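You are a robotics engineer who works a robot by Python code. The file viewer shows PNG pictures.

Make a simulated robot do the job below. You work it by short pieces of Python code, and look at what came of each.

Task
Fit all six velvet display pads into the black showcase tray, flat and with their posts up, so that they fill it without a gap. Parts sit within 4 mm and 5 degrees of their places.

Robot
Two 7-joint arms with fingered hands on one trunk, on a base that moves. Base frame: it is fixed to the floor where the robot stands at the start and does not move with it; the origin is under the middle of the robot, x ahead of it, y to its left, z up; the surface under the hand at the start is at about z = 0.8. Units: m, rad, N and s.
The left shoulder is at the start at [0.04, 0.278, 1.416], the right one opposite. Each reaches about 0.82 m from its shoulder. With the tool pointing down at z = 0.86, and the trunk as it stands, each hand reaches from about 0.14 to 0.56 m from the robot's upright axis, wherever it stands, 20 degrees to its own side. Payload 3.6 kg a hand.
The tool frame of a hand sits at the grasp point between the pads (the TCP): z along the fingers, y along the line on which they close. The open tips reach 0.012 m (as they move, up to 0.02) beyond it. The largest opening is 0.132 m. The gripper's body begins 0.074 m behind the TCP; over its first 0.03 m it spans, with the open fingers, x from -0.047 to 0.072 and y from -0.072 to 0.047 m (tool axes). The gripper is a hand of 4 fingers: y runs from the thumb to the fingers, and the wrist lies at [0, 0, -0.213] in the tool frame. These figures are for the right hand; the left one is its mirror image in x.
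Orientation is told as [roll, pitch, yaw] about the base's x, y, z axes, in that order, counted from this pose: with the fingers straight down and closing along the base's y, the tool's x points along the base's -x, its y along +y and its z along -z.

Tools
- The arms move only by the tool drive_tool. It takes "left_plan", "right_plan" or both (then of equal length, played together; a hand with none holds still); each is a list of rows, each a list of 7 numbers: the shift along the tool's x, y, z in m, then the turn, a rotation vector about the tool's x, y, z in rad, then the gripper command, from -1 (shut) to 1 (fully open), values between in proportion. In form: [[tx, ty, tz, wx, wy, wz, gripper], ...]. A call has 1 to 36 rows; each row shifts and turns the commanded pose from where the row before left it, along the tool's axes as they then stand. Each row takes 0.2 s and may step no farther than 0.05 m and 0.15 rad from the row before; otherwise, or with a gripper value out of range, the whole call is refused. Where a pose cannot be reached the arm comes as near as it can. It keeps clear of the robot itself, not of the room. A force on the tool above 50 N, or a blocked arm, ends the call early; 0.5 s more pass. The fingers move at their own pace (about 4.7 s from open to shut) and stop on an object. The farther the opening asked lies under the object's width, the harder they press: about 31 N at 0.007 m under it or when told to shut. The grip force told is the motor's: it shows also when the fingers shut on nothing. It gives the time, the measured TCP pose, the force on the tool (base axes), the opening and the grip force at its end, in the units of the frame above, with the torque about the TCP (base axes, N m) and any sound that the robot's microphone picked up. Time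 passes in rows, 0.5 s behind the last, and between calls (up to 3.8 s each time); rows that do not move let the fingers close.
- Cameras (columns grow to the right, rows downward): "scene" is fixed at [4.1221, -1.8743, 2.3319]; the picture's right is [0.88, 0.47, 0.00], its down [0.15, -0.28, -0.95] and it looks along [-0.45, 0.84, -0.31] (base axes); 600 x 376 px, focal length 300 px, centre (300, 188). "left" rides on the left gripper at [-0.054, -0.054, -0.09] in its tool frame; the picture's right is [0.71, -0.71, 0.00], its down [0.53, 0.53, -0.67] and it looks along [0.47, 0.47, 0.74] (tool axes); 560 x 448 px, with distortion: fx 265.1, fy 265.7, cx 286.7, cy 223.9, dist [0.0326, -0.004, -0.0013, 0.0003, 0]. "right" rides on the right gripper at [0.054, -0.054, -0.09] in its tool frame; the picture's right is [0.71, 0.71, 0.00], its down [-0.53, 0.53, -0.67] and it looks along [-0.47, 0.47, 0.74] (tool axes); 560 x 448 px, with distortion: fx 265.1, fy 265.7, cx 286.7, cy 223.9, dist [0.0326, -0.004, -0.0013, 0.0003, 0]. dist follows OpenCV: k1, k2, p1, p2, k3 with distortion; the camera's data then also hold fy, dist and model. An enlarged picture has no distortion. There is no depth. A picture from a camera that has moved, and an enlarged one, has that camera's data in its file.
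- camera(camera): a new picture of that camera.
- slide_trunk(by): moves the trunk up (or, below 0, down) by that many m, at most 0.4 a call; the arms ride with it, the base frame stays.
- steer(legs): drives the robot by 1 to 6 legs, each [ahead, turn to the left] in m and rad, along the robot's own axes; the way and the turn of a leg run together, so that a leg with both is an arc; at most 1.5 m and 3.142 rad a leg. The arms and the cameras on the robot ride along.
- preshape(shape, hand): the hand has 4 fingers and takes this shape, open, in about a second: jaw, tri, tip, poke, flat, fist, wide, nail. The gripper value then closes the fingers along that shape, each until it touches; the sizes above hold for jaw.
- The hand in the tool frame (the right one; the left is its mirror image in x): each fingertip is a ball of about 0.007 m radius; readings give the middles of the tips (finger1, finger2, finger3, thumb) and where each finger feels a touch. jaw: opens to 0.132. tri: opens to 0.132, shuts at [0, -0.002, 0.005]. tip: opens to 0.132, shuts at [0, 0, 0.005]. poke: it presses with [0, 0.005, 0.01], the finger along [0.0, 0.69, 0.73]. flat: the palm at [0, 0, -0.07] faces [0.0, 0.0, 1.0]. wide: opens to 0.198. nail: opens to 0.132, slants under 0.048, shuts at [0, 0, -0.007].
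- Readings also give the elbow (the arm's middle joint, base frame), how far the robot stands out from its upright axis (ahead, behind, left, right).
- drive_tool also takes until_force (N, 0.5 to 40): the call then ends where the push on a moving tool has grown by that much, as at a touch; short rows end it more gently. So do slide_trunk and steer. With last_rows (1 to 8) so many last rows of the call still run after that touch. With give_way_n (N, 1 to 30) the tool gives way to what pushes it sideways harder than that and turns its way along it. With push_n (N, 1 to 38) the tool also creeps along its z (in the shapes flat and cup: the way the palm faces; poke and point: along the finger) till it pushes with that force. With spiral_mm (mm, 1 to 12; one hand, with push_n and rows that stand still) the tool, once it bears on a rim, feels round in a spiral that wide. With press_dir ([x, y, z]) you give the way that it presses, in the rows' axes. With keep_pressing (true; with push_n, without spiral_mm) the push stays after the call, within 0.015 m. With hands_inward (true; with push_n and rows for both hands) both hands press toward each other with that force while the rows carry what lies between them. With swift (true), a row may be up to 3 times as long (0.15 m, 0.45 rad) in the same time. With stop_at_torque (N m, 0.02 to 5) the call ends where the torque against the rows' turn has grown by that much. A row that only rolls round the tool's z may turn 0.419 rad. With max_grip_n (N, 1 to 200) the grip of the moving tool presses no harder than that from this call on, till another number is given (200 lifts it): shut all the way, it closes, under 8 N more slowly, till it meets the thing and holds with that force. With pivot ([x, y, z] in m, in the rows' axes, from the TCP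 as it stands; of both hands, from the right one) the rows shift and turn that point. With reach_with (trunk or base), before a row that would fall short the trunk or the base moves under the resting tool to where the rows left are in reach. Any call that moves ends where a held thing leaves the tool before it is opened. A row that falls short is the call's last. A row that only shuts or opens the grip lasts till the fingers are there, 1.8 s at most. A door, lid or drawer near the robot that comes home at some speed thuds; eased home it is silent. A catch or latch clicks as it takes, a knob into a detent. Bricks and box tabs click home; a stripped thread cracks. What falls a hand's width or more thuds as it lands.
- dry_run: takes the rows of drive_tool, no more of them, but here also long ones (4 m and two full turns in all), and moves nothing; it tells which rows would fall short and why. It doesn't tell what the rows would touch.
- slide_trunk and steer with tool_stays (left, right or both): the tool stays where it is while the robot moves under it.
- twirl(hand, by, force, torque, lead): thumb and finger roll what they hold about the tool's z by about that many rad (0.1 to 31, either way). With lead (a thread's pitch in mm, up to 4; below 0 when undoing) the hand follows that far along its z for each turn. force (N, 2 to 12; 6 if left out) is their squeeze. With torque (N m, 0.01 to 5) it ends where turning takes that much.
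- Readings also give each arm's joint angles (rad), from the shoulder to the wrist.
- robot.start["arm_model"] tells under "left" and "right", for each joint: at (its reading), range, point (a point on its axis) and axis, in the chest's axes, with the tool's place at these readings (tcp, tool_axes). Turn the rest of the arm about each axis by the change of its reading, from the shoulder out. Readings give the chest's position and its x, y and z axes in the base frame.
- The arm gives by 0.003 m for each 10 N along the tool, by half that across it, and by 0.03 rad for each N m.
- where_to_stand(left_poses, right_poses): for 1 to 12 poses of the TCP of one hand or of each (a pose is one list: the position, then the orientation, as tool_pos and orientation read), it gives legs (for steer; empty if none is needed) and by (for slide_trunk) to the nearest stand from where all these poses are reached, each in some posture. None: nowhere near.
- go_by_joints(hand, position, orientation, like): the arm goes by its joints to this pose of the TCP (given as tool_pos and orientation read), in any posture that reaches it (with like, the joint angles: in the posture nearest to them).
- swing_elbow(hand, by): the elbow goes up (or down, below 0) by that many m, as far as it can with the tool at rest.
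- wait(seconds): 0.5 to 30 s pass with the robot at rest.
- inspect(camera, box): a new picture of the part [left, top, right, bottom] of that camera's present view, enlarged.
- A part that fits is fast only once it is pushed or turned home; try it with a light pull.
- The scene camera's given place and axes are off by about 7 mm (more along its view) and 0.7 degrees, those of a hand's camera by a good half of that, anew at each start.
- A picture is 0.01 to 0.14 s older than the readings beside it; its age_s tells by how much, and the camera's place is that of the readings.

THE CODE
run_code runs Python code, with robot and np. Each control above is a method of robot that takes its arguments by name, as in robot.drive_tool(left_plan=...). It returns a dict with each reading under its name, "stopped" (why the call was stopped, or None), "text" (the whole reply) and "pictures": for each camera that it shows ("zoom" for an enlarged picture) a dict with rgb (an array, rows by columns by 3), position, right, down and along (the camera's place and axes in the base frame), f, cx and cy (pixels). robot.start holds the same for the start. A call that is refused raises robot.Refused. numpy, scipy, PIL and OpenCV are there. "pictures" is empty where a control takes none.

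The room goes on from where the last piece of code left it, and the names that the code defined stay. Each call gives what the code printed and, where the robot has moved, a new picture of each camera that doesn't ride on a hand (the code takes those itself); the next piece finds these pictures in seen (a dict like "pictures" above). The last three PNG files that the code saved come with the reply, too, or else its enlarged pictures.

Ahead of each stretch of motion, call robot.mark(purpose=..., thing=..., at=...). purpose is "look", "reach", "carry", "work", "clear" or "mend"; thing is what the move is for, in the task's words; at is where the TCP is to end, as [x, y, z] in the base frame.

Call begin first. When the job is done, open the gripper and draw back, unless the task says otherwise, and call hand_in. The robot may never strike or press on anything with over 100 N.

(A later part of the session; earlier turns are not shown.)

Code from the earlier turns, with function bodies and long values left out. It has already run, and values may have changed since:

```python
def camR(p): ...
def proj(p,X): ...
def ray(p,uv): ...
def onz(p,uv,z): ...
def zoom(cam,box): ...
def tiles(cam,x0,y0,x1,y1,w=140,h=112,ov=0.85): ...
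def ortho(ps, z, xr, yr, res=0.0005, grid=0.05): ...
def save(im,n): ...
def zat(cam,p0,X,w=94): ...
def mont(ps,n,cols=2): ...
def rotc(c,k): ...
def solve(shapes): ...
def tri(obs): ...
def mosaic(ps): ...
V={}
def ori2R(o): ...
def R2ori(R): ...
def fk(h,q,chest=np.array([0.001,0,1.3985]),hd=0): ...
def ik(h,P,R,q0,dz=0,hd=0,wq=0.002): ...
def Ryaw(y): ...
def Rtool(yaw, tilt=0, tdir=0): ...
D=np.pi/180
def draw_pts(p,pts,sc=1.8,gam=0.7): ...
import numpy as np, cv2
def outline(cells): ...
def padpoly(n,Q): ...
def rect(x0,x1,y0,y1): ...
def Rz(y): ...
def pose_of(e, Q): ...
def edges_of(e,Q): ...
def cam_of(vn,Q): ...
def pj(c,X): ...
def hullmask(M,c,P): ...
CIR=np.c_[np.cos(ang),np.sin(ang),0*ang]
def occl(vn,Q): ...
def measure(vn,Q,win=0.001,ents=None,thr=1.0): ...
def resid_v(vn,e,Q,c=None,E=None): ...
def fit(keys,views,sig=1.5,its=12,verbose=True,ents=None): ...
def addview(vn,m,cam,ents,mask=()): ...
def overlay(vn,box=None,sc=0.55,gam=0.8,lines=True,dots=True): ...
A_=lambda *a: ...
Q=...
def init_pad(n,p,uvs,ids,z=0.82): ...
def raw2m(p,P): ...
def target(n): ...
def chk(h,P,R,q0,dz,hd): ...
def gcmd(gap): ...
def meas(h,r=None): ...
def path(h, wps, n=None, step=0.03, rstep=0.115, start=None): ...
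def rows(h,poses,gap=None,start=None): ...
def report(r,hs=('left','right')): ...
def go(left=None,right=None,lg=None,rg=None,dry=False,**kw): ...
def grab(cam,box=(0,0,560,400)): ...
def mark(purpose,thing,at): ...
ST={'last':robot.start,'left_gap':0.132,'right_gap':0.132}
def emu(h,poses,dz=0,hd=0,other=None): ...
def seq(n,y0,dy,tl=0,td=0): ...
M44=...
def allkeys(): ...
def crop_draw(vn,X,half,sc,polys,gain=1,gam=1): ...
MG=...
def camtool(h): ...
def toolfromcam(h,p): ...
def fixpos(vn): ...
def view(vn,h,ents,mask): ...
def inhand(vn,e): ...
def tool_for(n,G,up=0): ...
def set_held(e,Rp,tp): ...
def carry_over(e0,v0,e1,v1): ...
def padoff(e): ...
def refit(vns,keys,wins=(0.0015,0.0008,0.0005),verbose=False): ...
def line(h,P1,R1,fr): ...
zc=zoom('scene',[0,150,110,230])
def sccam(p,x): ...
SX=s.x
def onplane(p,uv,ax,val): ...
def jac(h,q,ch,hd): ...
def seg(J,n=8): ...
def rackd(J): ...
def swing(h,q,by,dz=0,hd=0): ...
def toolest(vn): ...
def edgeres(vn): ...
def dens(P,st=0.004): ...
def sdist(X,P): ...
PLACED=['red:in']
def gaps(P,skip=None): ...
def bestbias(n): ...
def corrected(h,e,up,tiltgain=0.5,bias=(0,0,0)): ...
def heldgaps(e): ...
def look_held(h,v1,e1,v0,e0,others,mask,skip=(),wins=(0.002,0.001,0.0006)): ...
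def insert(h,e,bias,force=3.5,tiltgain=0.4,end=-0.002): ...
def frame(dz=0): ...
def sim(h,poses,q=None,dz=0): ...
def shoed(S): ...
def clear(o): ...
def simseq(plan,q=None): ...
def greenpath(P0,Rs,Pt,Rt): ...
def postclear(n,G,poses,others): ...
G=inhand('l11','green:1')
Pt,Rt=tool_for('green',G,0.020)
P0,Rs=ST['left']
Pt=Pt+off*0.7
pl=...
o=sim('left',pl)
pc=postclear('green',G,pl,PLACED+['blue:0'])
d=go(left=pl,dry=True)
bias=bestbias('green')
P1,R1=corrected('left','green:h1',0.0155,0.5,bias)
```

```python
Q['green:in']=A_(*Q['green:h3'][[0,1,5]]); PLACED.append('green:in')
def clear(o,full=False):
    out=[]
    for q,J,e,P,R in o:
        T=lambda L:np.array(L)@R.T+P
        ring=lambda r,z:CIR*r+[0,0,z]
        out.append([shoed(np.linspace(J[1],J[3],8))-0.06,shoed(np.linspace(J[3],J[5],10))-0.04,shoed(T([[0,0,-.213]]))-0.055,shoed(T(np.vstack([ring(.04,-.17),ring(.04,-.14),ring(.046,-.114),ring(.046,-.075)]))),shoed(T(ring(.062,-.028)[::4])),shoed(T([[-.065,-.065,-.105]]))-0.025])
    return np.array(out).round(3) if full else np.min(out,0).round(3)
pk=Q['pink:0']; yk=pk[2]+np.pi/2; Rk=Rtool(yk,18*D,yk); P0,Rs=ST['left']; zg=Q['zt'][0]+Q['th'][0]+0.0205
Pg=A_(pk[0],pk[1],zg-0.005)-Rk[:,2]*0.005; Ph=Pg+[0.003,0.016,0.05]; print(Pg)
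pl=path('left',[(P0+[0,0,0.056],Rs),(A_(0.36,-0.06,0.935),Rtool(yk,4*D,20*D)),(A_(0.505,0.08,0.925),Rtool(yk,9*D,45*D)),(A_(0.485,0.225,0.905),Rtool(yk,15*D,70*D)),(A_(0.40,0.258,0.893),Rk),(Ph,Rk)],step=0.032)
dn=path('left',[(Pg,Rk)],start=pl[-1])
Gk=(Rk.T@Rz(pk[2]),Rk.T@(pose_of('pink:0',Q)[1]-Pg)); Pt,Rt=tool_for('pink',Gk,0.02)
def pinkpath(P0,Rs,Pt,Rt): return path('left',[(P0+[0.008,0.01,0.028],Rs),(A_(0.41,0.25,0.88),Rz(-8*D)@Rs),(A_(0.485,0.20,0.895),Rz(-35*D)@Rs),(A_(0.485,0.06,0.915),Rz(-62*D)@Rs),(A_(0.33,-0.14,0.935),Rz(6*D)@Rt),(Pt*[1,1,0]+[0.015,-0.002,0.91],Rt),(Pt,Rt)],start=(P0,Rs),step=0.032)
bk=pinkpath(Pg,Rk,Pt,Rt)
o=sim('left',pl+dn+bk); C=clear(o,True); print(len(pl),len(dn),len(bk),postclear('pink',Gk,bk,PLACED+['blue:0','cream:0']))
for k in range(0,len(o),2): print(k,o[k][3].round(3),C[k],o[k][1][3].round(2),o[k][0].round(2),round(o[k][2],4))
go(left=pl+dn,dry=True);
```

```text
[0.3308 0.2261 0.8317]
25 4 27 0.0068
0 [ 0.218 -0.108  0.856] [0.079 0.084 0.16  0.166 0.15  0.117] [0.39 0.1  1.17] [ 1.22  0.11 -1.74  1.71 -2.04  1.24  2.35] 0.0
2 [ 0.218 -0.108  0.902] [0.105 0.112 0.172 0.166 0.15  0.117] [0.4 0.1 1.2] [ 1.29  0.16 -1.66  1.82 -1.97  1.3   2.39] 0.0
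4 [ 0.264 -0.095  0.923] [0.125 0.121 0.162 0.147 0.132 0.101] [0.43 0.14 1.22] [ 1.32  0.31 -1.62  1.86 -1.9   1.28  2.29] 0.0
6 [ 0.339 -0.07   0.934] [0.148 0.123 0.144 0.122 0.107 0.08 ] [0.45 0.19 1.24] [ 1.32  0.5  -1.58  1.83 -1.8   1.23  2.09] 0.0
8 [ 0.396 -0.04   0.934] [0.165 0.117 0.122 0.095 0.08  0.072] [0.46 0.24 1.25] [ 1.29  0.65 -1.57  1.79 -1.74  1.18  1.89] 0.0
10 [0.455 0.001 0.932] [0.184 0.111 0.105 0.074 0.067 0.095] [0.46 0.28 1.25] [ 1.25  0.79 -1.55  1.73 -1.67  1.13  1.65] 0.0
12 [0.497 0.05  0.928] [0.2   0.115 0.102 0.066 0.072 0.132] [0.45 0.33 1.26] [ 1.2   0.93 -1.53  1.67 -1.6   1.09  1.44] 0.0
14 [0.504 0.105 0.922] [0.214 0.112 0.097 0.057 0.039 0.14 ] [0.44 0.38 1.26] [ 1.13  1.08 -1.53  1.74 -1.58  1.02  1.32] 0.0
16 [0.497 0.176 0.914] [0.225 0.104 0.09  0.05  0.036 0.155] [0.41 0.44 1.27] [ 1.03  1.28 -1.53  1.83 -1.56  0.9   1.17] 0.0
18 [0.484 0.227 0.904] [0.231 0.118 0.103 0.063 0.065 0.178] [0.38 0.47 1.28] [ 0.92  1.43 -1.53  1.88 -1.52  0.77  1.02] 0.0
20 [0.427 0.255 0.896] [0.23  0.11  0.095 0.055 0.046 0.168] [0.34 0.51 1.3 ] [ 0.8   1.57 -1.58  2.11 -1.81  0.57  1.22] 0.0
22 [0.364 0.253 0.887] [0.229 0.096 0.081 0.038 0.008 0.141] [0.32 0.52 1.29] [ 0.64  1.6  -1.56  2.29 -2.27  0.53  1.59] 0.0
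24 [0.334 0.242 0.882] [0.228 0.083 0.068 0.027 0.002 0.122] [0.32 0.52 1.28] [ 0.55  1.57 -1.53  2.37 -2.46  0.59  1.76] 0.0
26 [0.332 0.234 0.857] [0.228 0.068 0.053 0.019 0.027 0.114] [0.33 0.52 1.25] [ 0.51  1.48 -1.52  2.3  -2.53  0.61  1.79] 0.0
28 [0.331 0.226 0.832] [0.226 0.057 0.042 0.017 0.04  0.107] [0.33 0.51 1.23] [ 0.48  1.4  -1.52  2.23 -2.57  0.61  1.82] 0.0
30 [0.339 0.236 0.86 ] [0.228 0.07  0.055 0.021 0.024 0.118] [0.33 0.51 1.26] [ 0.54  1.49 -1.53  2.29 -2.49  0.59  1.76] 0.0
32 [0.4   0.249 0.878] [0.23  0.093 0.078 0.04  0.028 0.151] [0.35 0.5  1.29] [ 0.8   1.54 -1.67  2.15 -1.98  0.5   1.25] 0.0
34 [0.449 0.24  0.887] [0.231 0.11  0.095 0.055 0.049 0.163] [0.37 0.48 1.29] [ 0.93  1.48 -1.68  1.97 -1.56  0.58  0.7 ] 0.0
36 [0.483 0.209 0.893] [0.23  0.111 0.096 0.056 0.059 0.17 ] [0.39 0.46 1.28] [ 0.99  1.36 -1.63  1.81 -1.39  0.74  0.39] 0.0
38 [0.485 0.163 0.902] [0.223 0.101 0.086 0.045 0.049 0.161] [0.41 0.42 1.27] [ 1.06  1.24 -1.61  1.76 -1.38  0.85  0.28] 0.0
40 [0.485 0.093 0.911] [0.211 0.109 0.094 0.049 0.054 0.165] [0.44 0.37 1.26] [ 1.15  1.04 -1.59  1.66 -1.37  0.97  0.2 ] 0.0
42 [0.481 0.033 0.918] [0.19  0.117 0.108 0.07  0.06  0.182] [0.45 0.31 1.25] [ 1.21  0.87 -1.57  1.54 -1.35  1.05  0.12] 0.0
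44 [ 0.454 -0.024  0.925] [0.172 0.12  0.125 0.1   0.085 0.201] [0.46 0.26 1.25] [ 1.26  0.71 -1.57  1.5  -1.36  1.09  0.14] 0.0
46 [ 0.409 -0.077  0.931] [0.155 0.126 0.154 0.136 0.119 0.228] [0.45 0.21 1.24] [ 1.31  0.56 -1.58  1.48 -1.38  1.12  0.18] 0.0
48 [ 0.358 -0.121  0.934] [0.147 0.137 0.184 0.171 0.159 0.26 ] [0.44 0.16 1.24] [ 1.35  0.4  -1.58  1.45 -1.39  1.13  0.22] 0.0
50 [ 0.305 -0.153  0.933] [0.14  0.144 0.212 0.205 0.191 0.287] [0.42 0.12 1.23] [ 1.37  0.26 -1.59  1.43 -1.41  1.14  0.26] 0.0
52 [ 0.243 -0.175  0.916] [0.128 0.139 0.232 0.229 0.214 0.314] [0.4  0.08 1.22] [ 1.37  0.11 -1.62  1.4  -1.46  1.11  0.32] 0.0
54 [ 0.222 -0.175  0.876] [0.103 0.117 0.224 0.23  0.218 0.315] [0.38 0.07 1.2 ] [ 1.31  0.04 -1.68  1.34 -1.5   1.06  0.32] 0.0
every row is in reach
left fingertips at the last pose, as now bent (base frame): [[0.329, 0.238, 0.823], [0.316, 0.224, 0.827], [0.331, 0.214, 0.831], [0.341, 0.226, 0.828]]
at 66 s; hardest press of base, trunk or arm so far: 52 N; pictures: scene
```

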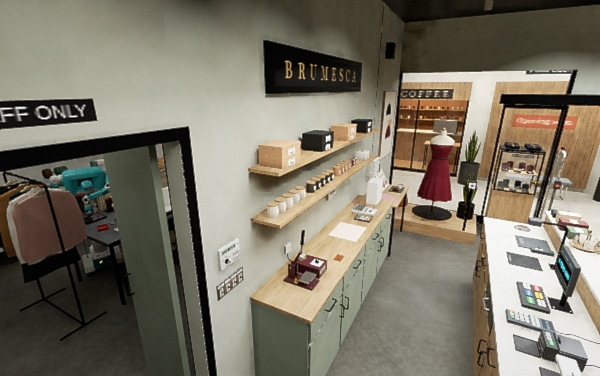

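```python
yk=pk[2]+np.pi*0.75; td=pk[2]+np.pi/2; Rk=Rtool(yk,19*D,td); zt_=Q['zt'][0]+Q['th'][0]
Pg=A_(pk[0],pk[1],zt_+0.017)-Rk[:,2]*0.005; Ph=Pg+[0.002,0.018,0.047]; print(Pg,Ph)
pl=path('left',[(P0+[0,0,0.056],Rs),(A_(0.36,-0.06,0.935),Rtool(94*D,4*D,20*D)),(A_(0.51,0.08,0.925),Rtool(105*D,9*D,45*D)),(A_(0.49,0.225,0.905),Rtool(125*D,15*D,70*D)),(A_(0.40,0.26,0.892),Rk),(Ph+[0.012,0.006,0.006],Rk),(Ph,Rk)],step=0.032)
dn=path('left',[(Pg,Rk)],start=pl[-1])
Gk=(Rk.T@Rz(pk[2]),Rk.T@(pose_of('pink:0',Q)[1]-Pg)); Pt,Rt=tool_for('pink',Gk,0.02)
bk=pinkpath(Pg,Rk,Pt,Rt)
o=sim('left',pl+dn+bk); C=clear(o,True); print(len(pl),C.min(0),np.min([x[0] for x in o],0),np.max([x[0] for x in o],0),max(x[2] for x in o))
def tipclear(poses,gap,ents):
    best=[]
    for (Pa,Ra),(Pb,Rb) in zip(poses[:-1],poses[1:]):
      b=1
      for f in np.linspace(0.1,1,10):
        P=Pa+(Pb-Pa)*f; T=np.vstack([CIR[::4]*(gap/2+0.007+s*0.022)+[0,0,0.005-s*0.03] for s in (0,.5,1)])@Rb.T+P
        for e in ents:
            t=pose_of(e,Q)[1]; rr=np.linalg.norm(T[:,:2]-t[:2],axis=1); hh=T[:,2]-t[2]
            b=min(b,sdist(np.c_[rr,hh],np.array([[-.01,0],[.01,0],[.0105,.034],[.005,.053],[-.01,.053]]) if e.split(':')[0] not in('green','blue') else np.array([[-.01,0],[.009,0],[.0095,.044],[-.01,.044]])).min()-0.0075)
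      best.append(round(float(b),3))
    return best
print(tipclear(pl,0.045,PLACED+['pink:0','blue:0','cream:0'])); print(tipclear(pl[-1:]+dn,0.045,['pink:0']),tipclear(pl[-1:]+dn,0.036,['pink:0']))
d=go(left=pl+dn,dry=True)
```

```text
[0.3308 0.2262 0.8332] [0.3328 0.2442 0.8802]
25 [0.08  0.06  0.045 0.016 0.017 0.07 ] [ 0.4505  0.0292 -1.7372  1.3064 -2.5684  0.4787  0.8888] [ 1.3628  1.6183 -1.4875  2.3572 -1.3395  1.3027  2.5817] 5.4454324875233314e-05
[0.011, 0.014, 0.029, 0.036, 0.038, 0.042, 0.047, 0.053, 0.073, 0.102, 0.133, 0.137, 0.129, 0.119, 0.118, 0.121, 0.137, 0.126, 0.102, 0.07, 0.041, 0.02, 0.015, 0.014]
[0.009, 0.007, 0.007, 0.009] [0.006, 0.003, 0.003, 0.004]
every row is in reach
left fingertips at the last pose, as now bent (base frame): [[0.321, 0.233, 0.825], [0.321, 0.215, 0.832], [0.34, 0.217, 0.831], [0.338, 0.233, 0.827]]
at 66 s; hardest press of base, trunk or arm so far: 52 N; pictures: scene
```

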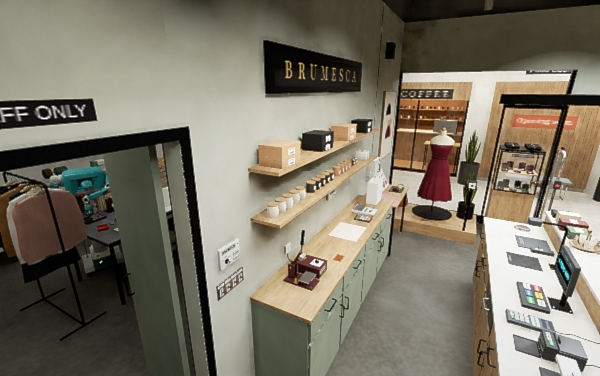

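```python
pa=path('left',[(P0+[0,0,0.056],Rs),(A_(0.36,-0.06,0.935),Rtool(94*D,4*D,20*D)),(A_(0.51,0.08,0.925),Rtool(105*D,9*D,45*D)),(A_(0.49,0.225,0.905),Rtool(125*D,15*D,70*D)),(A_(0.41,0.259,0.892),Rk)],step=0.032)
mark('clear','green velvet display pad',P0+[0,0,0.056])
r=go(left=[ST['left']],lg=0.045)
mark('reach','pink velvet display pad',Pg)
r=go(left=pa); print(r['stands out'])
if not r['stopped']:
    view('l15','left',['pink:0','tray','blue:0'],M44); save(overlay('l15',gam=0.6),'a.png')
```

```text
t 67.8 stopped None chest [0.0059, 0.0171, 1.2874] base [0.001, 0.0164, -0.398]
left pos [ 0.2172 -0.1071  0.8432] err mm [-0.3  0.6 -0.3] rot err deg [0.27 0.12 0.18] F [0.4, 0.8, -0.4] T [-0.02, -0.01, 0.01] gap 0.0444 grip 0.1 
  q [1.204, 0.105, -1.754, 1.677, -2.049, 1.222, 2.342] elbow [0.3866, 0.1029, 1.1708]
  > left_mean force: [0.23, -0.32, 0.68]
  > right_mean force: [-0.01, 0.03, -0.17]
  > left joints allow a turn about the tool's z of: [3.316, -1.396]
  > hardest press of base, trunk or arm so far: 52 N
  > stops so far: 1
t 72.8 stopped None chest [0.0052, 0.0167, 1.2864] base [0.001, 0.0164, -0.398]
left pos [0.4096 0.2598 0.8924] err mm [-0.4  0.8  0.4] rot err deg [ 0.15 -0.25  0.22] F [0.5, 0.0, 0.2] T [0.01, -0.01, -0.03] gap 0.0441 grip 0.0 
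  q [0.696, 1.614, -1.525, 2.168, -1.946, 0.499, 2.082] elbow [0.3266, 0.5171, 1.3038]
  > left joints allow a turn about the tool's z of: [5.76, -0.873]
  > hardest press of base, trunk or arm so far: 52 N
  > stops so far: 1
[0.356, 0.259, 0.659, 0.448]
at 73 s; hardest press of base, trunk or arm so far: 52 N; pictures: scene, a.png
```

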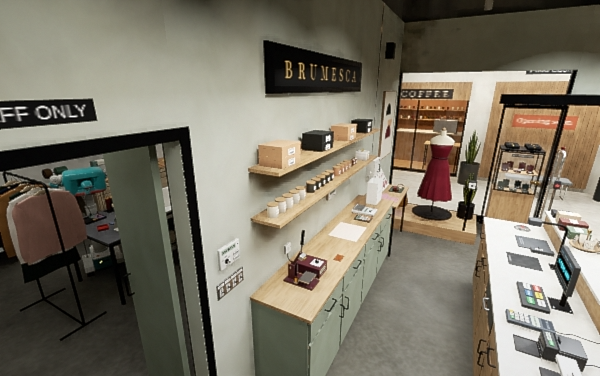

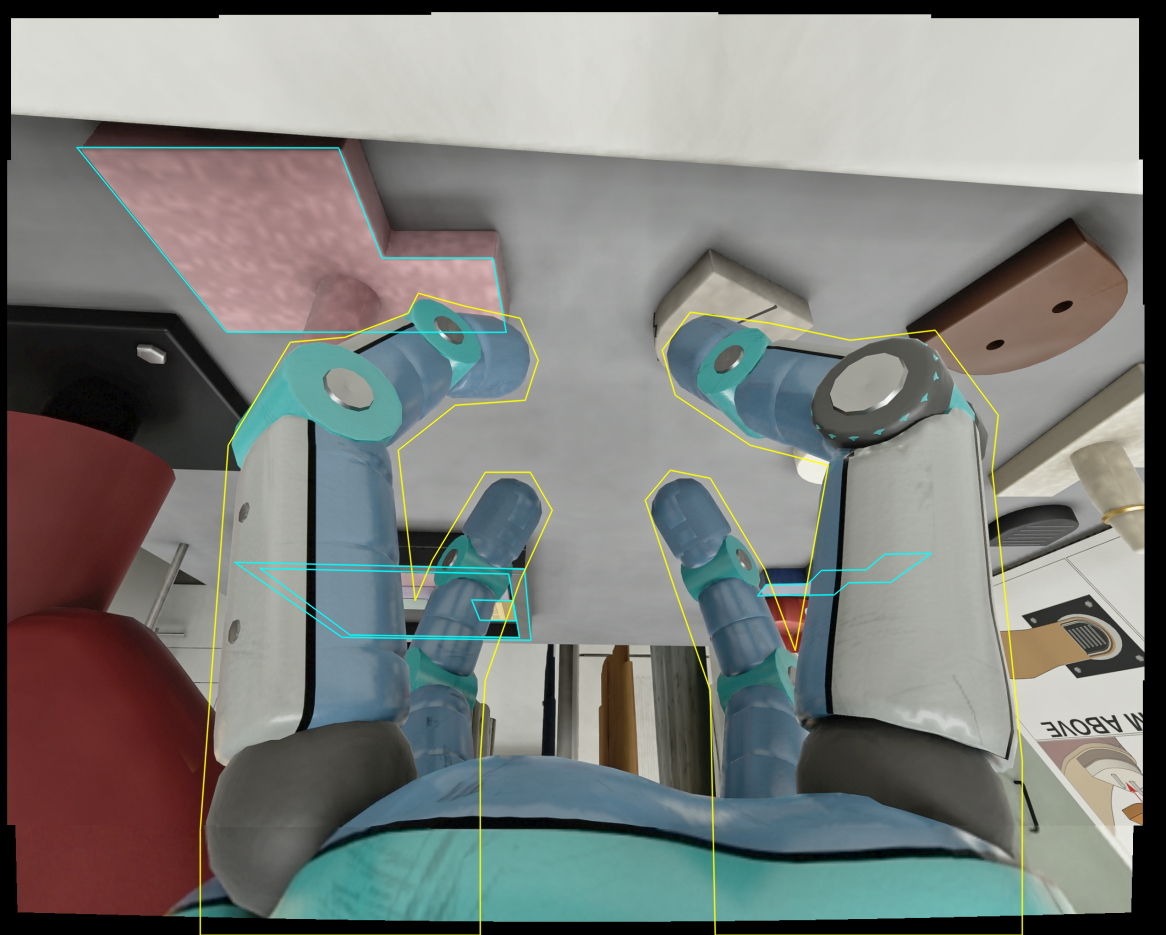

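```python
def yz(vn,uv):
    c=cam_of(vn,Q); v=ray(c,np.array(uv)); return [(c['position'][1:],d[1:]/np.linalg.norm(d[1:])) for d in v]
for vn,uv in (('l15',np.array([(10,114),(600,156),(1140,194)])/0.55),('l8',np.array([(510,636),(640,579),(1140,366),(1000,428)])/0.55),('l2',np.array([(480,737),(700,660),(1140,515)])/0.55)):
    for o_,d in yz(vn,uv): print(vn,o_,[round(float(o_[0]+d[0]/d[1]*(z-o_[1])),4) for z in (0.83,0.84,0.85,0.86,0.87)])
print(cam_of('l15',Q)['position'])
# the right hand's camera, as seen by the scene camera and by the left camera
Pr,Rr=meas('right'); o_,Rc=camtool('right'); zq=sccam(zoom('scene',[50,180,130,235]),SX)
save(draw_pts(zq,[('cam',Pr+Rr@o_),('lcam',cam_of('l15',Q)['position'])]),'a.png')
P7,R7=V['l7']['tool']; o_,Rc=camtool('left'); c=sccam(zc,SX); cc=P7+R7@o_; Rw=Rc@R7.T
u=proj(c,np.array([cc]))[0].astype(int); sc=12; x0,y0=u[0]-55,u[1]-35
im=np.clip((cv2.resize(zc['rgb'][y0:y0+80,x0:x0+80],None,fx=sc,fy=sc,interpolation=cv2.INTER_CUBIC)/255.)**0.5*255,0,255).astype(np.uint8)
for dz in (0,-0.025):
    cv2.polylines(im,[((proj(c,cc+np.c_[rect(-.02,.02,-.02,.02),np.full(4,dz)]@Rw)-[x0,y0]+.5)*sc).astype(np.int32)],True,(255,255,0),1)
save(im,'b.png')
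```

```text
l15 [0.3618 0.9506] [0.2893, 0.2954, 0.3014, 0.3074, 0.3134]
l15 [0.3618 0.9506] [0.2895, 0.2955, 0.3015, 0.3075, 0.3135]
l15 [0.3618 0.9506] [0.2898, 0.2958, 0.3018, 0.3077, 0.3137]
l8 [-0.1054  1.1725] [0.3094, 0.2973, 0.2852, 0.2731, 0.261]
l8 [-0.1054  1.1725] [0.3004, 0.2886, 0.2767, 0.2649, 0.253]
l8 [-0.1054  1.1725] [0.2852, 0.2738, 0.2623, 0.2509, 0.2395]
l8 [-0.1054  1.1725] [0.291, 0.2794, 0.2678, 0.2563, 0.2447]
l2 [0.0441 0.9728] [0.3049, 0.2866, 0.2683, 0.2501, 0.2318]
l2 [0.0441 0.9728] [0.2931, 0.2756, 0.2582, 0.2407, 0.2233]
l2 [0.0441 0.9728] [0.2848, 0.2679, 0.251, 0.2342, 0.2173]
[0.4005 0.3618 0.9506]
at 73 s; hardest press of base, trunk or arm so far: 52 N; pictures: a.png, b.png
```

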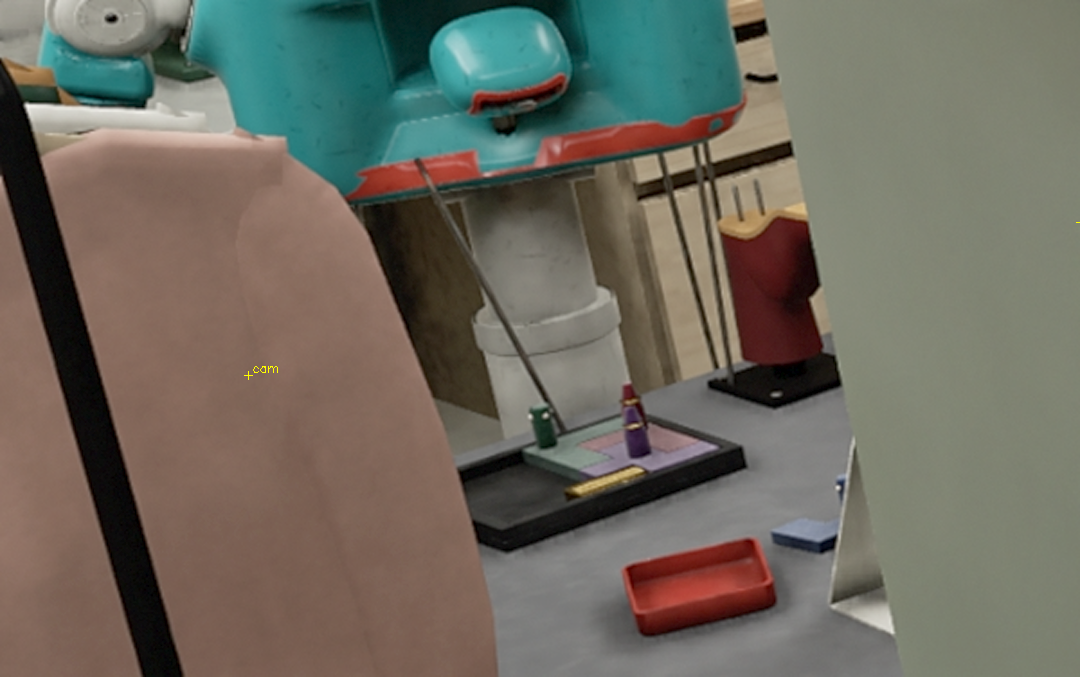

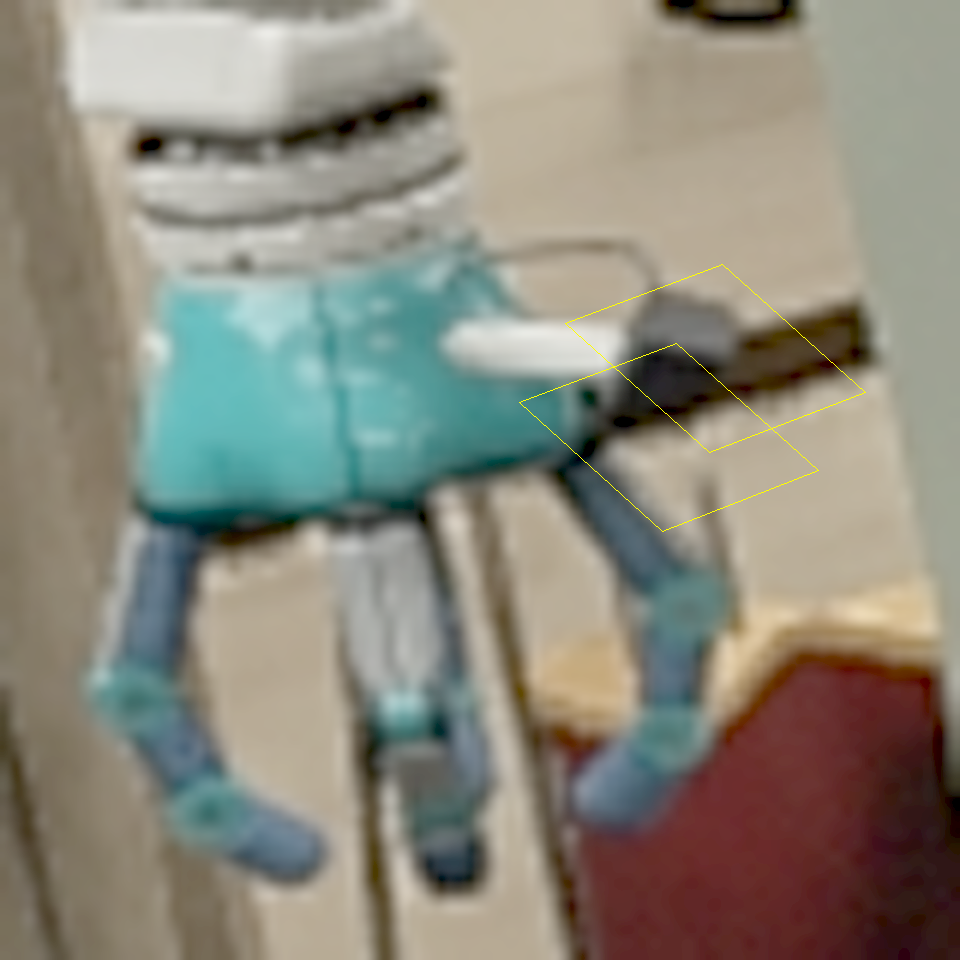

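```python
V['l15']['ents']=['pink:0','tray','blue:0','cream:0']; V['l15']['skip']={('pink:0',10)}
refit(['l15'],[],wins=(0.002,0.001,0.0006),verbose=True)
Pe,Re=toolest('l15'); off=(ST['left'][0]-Pe)*0.7; print(Pe,off)
pl=path('left',[(Ph+off+[0.02,0.007,0.007],Rk),(Ph+off,Rk),(Pg+off+[0,0.005,0.018],Rk),(Pg+off,Rk)],n=12)
print(tipclear([ST['left']]+pl,0.045,['pink:0']),clear(sim('left',pl)))
r=go(left=pl,lg=[0.045]*10+[0.037]*2,until_force=4)
view('l16','left',['pink:0','tray','blue:0','cream:0'],M44); save(overlay('l16',gam=0.8,dots=False),'a.png')
```

```text
n 220 med 0.6
  v_l15 [-0.53  0.21 -0.82  0.23  1.78  0.32] +- [0.23 0.21 0.18 0.79 0.7  0.68]
[0.4094 0.2604 0.8932] [ 0.0004 -0.001  -0.0008]
[0.052, 0.044, 0.033, 0.024, 0.018, 0.015, 0.013, 0.01, 0.009, 0.009, 0.009, 0.01] [0.226 0.059 0.044 0.014 0.016 0.129]
t 78.5 stopped None chest [0.0044, 0.0161, 1.2887] base [0.001, 0.0164, -0.398]
left pos [0.3312 0.226  0.8327] err mm [-0.   0.8  0.3] rot err deg [ 0.26 -0.11  0.05] F [0.2, 0.6, 0.5] T [-0.03, -0.03, 0.02] gap 0.036 grip 0.0 
  q [0.386, 1.403, -1.403, 2.232, -2.538, 0.618, 2.534] elbow [0.3192, 0.5134, 1.2249]
  > left joints allow a turn about the tool's z of: [5.934, -2.094]
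  > hardest press of base, trunk or arm so far: 52 N
  > stops so far: 1
at 79 s; hardest press of base, trunk or arm so far: 52 N; pictures: scene, a.png
```

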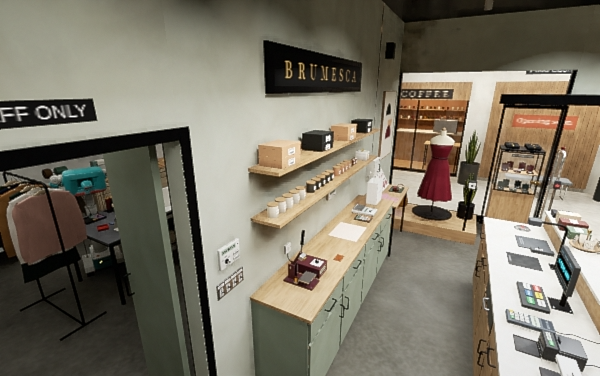

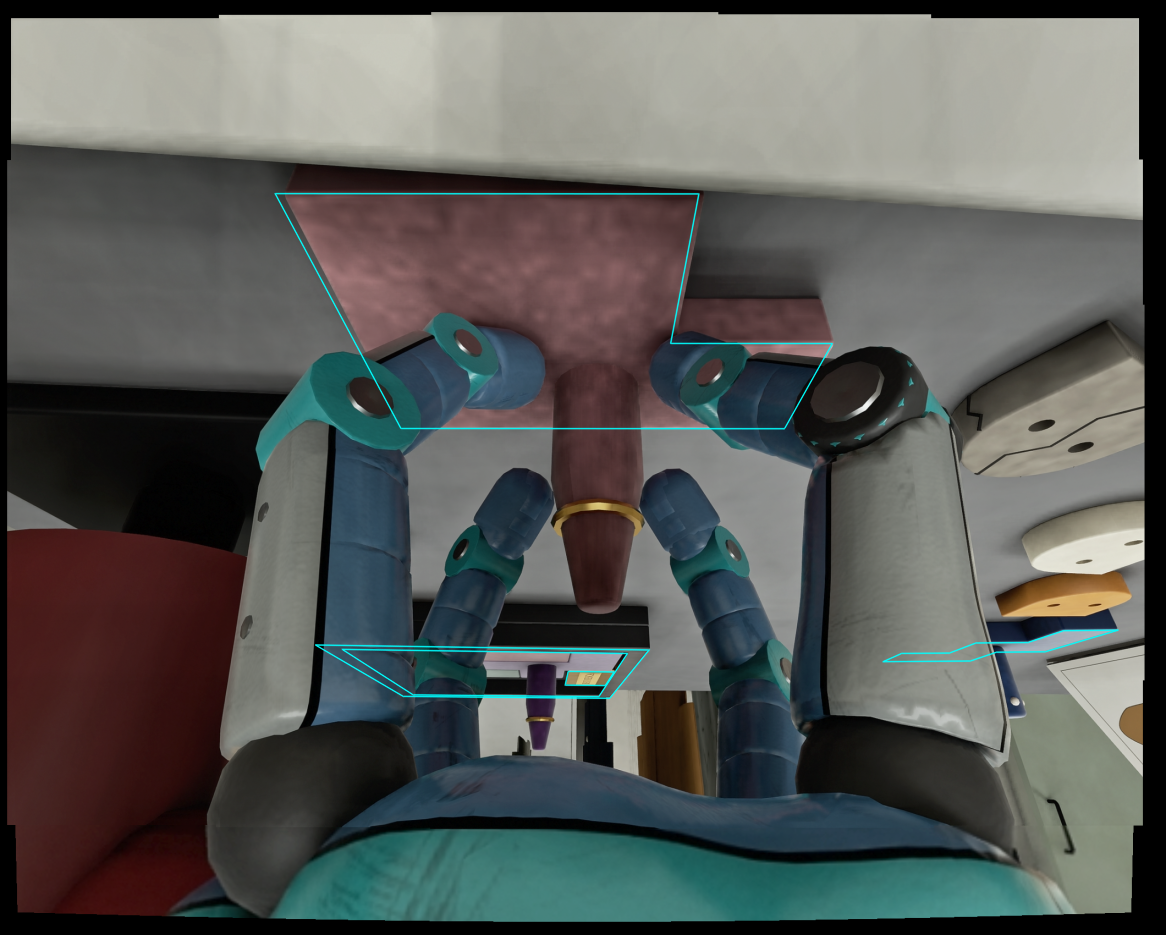

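```python
del V['l16']
r=go(left=[ST['left']]*2,lg=0.0,max_grip_n=14)
R,t=pose_of('pink:0',Q); set_held('pink:h0',R,t)
view('l17','left',['pink:h0','tray','blue:0'],MG); save(overlay('l17',gam=0.8),'a.png')
```

```text
t 80.3 stopped None chest [0.0043, 0.0162, 1.2887] base [0.001, 0.0164, -0.398]
left pos [0.3311 0.2264 0.833 ] err mm [-0.1  1.2  0.6] rot err deg [ 0.41 -0.1   0.08] F [0.0, 0.7, 0.0] T [0.07, 0.03, -0.04] gap 0.0162 grip 14.3 
  q [0.387, 1.405, -1.403, 2.234, -2.538, 0.62, 2.534] elbow [0.3192, 0.5134, 1.2249]
  > left_mean force: [0.04, 0.35, 0.45]
  > left_touch: [[-0.0097, 0.0001, 0.0062], [0.0003, 0.0103, 0.0037], [0.0097, 0.0001, 0.0041], [-0.0002, -0.009, 0.0051]]
  > right_mean force: [0.03, 0.18, 0.26]
  > left joints allow a turn about the tool's z of: [5.934, -2.094]
  > hardest press of base, trunk or arm so far: 52 N
  > stops so far: 1
at 80 s; hardest press of base, trunk or arm so far: 52 N; pictures: scene, a.png
```

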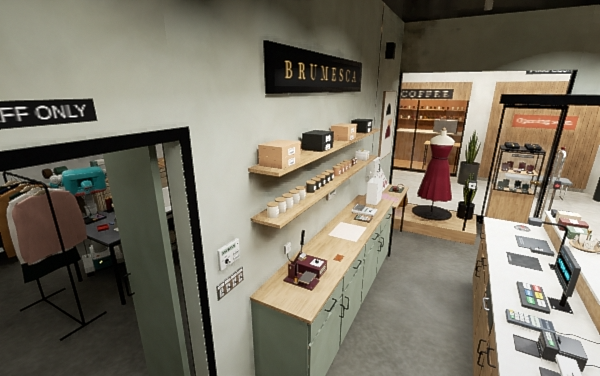

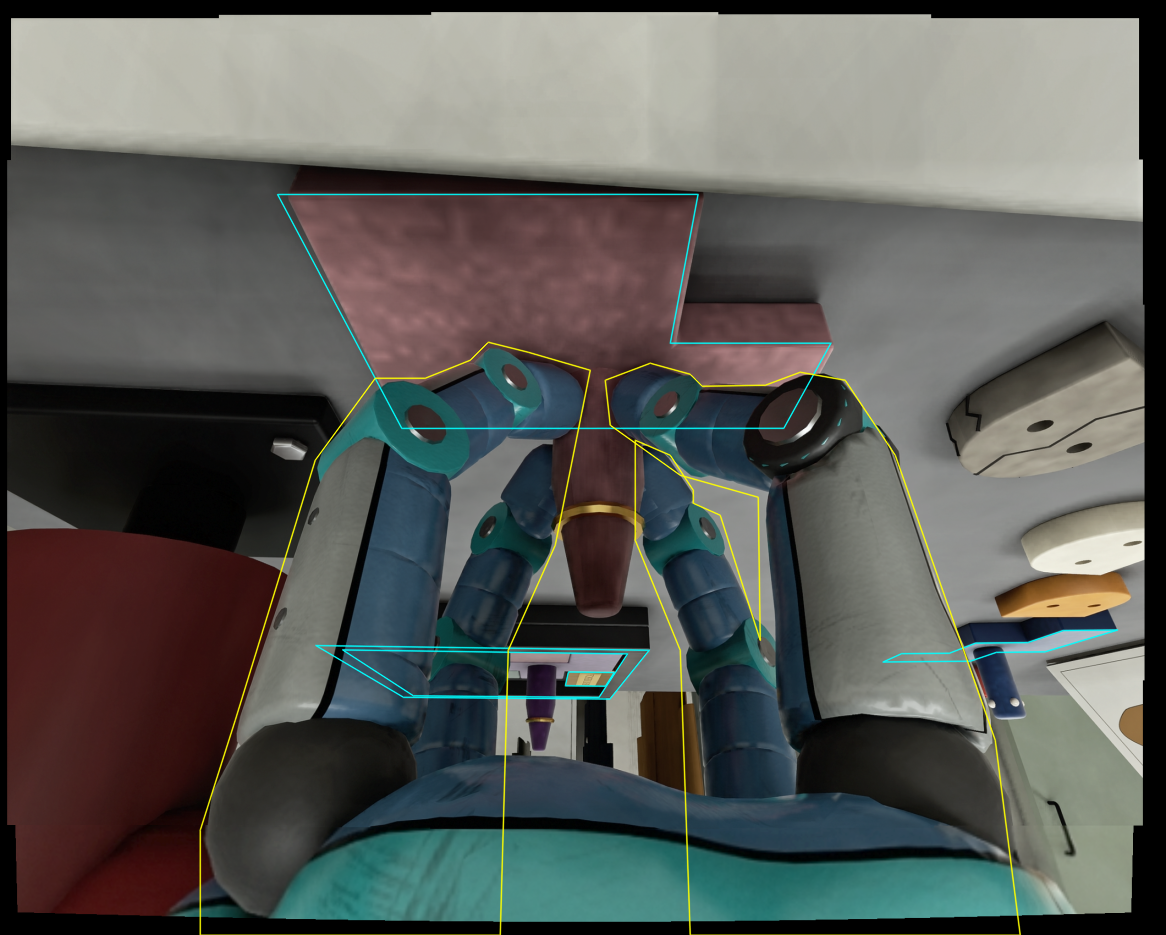

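```python
Q['pink:1']=Q['pink:0']+[0.0008,0,0]; V['l17']['ents'][0]='pink:1'; V['l17']['skip']={('pink:1',10)}
refit(['l17'],['pink:1'],wins=(0.002,0.001,0.0006),verbose=True)
G=inhand('l17','pink:1'); Pt,Rt=tool_for('pink',G,0.032); P0,Rs=ST['left']
pl=path('left',[(P0+[0.006,0.006,0.024],Rs),(A_(0.41,0.235,0.875),Rz(-2*D)@Rs),(A_(0.487,0.19,0.895),Rz(-28*D)@Rs),(A_(0.485,0.06,0.915),Rz(-60*D)@Rs),(A_(0.34,-0.15,0.94),Rz(6*D)@Rt),(Pt*[1,1,0]+[0.015,-0.004,0.92],Rt),(Pt,Rt)],step=0.03)
o=sim('left',pl); P3=np.c_[padpoly('pink',Q),np.full(6,-0.013)]
ym=max((P3@(R@G[0]).T+P+R@G[1])[:,1].max() for P,R in pl); pc=postclear('pink',G,pl,PLACED+['blue:0','cream:0'])
print(len(pl),clear(o),ym,pc,Pt,Pt+Rt@camtool('left')[0])
d=go(left=pl+[(Pt-[0,0,0.034],Rt)],dry=True)
if 'every row' in d['text'] and clear(o).min()>0.012 and ym<0.29 and pc>0.005:
    mark('carry','pink velvet display pad',tool_for('pink',G)[0])
    r=go(left=pl)
    view('l18','left',['pink:h1','tray']+PLACED,MG); carry_over('pink:1','l17','pink:h1','l18')
    save(overlay('l18',gam=0.6),'a.png')
```

```text
n 278 med 0.48
  pink:1 [331.73 224.27  67.  ] +- [0.38 0.6  2.44]
  v_l17 [-0.06 -0.18  0.25 -1.55 -0.25 -0.59] +- [0.47 0.34 0.53 0.56 0.99 0.67]
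28 [0.087 0.063 0.048 0.014 0.017 0.13 ] 0.2831164091597662 0.0068 [ 0.2205 -0.1738  0.8771] [ 0.3221 -0.1728  0.9378]
every row is in reach
left fingertips at the last pose, as now bent (base frame): [[0.229, -0.164, 0.835], [0.211, -0.164, 0.841], [0.211, -0.184, 0.841], [0.23, -0.184, 0.835]]
t 86.3 stopped None chest [0.0048, 0.0171, 1.2881] base [0.001, 0.0164, -0.398]
left pos [ 0.2219 -0.1731  0.8761] err mm [ 1.4  0.7 -1. ] rot err deg [-0.04  0.04  0.33] F [0.5, 0.0, -0.8] T [-0.04, 0.01, -0.01] gap 0.0161 grip 13.7 
  q [1.248, 0.056, -1.611, 1.354, -1.576, 1.115, 1.115] elbow [0.3776, 0.0836, 1.1827]
  > left_touch: [[-0.0106, 0.0011, 0.0053], [0.0001, 0.01, 0.0043], [0.0103, 0.0009, 0.004], [-0.001, -0.0103, 0.0044]]
  > left joints allow a turn about the tool's z of: [4.014, -1.92]
  > hardest press of base, trunk or arm so far: 52 N
  > stops so far: 1
at 86 s; hardest press of base, trunk or arm so far: 52 N; pictures: scene, a.png
```

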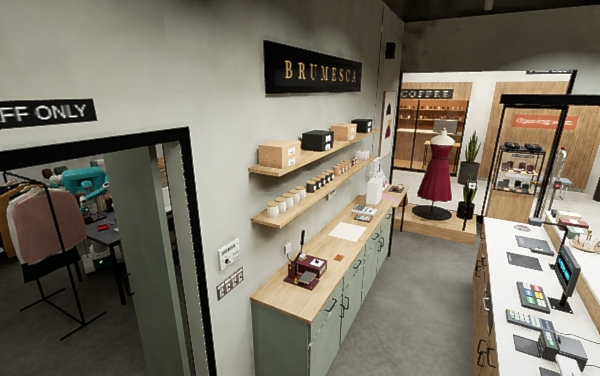

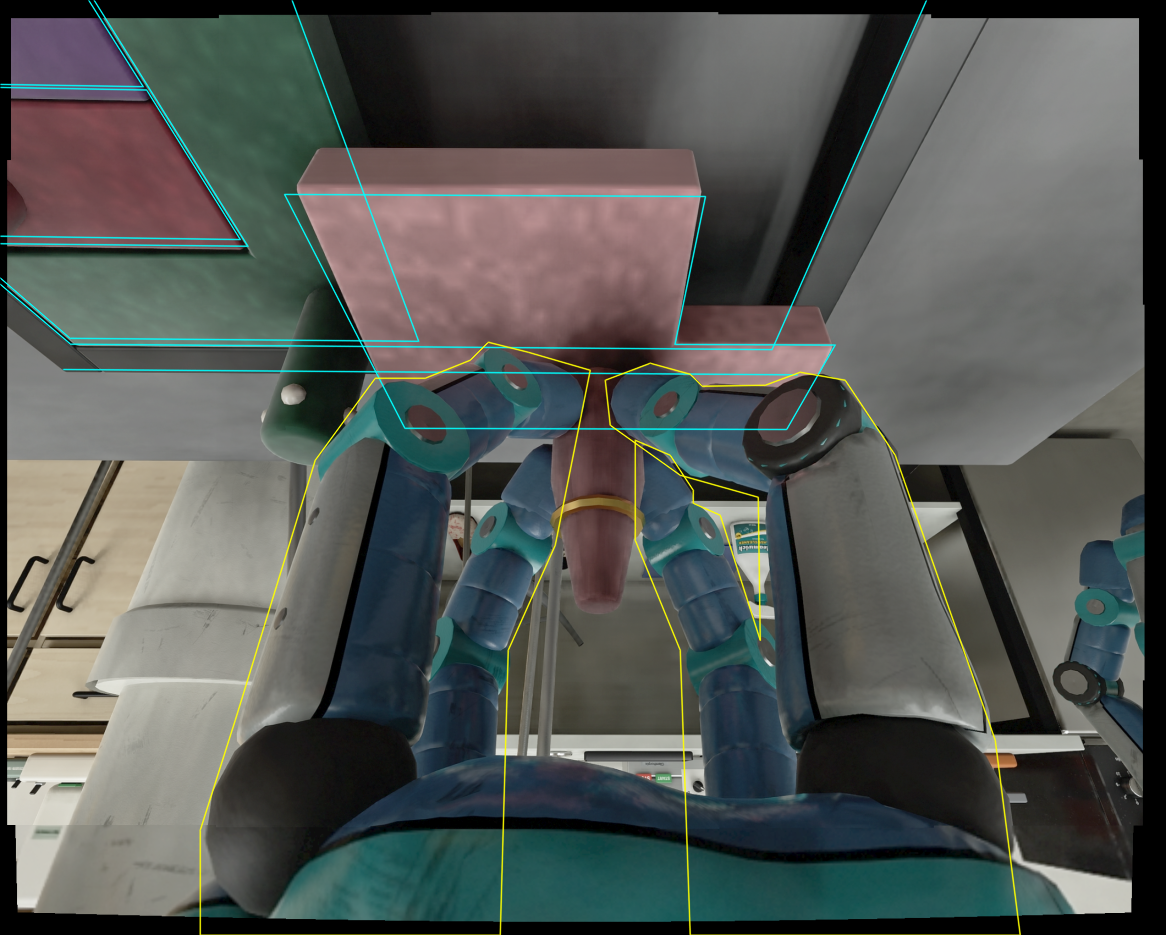

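```python
for win in (0.003,0.002,0.001,0.0006):
    measure('l18',Q,win); fit(['pink:h1','v_l18'],['l18'],verbose=win<0.001,sig=1.5 if win<0.002 else 4)
padoff('pink:h1'); edgeres('l18')
save(overlay('l18',(0,0,2120,900),0.7,0.6),'a.png'); save(overlay('l18',(0,0,800,750),1.3,0.6,lines=False,dots=False),'b.png')
```

```text
n 269 med 0.55
  pink:h1 [  220.49  -173.67   854.79    15.47   117.29 -1570.28] +- [0.21 0.16 0.25 7.46 5.21 4.83]
  v_l18 [-0.03 -1.28 -1.43  1.68 -0.75  1.44] +- [0.19 0.17 0.16 1.27 1.2  1.13]
pink:h1 off mm [ 2.16  0.64 31.23] rot deg [ 0.88  6.72 -0.09] corner range [ 0.2  0.8 25.2] [ 0.9  0.9 34. ]
pink:h1 1t-y n3 2.8px w1.0 | 2t+x n13 1.7px w1.0 | 3t-y n13 0.1px w1.0 | 4t+x n26 0.3px w1.0 | 5t+y n6 0.8px w1.0 | 8b+x n12 0.3px w1.0 | 10b+x n26 -0.3px w1.0
tray 0t-y n4 2.9px w1.0 | 2t+y n12 -4.2px w1.0 | 3t+x n11 3.1px w0.6 | 4t-y n13 -0.8px w1.0 | 6t+y n3 -2.5px w1.0
red:in 1t-x n21 0.8px w1.0 | 2t-y n12 5.4px w1.0 | 3t+x n10 0.3px w1.0
purple:in 2t-x n9 -0.9px w1.0 | 3t-y n4 0.1px w1.0
green:in 0t+y n19 -0.1px w1.0 | 1t+x n17 0.0px w1.0 | 2t+y n4 -0.3px w1.0 | 3t-x n23 0.5px w1.0 | 4t-y n8 -0.1px w0.9
at 86 s; hardest press of base, trunk or arm so far: 52 N; pictures: a.png, b.png
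```

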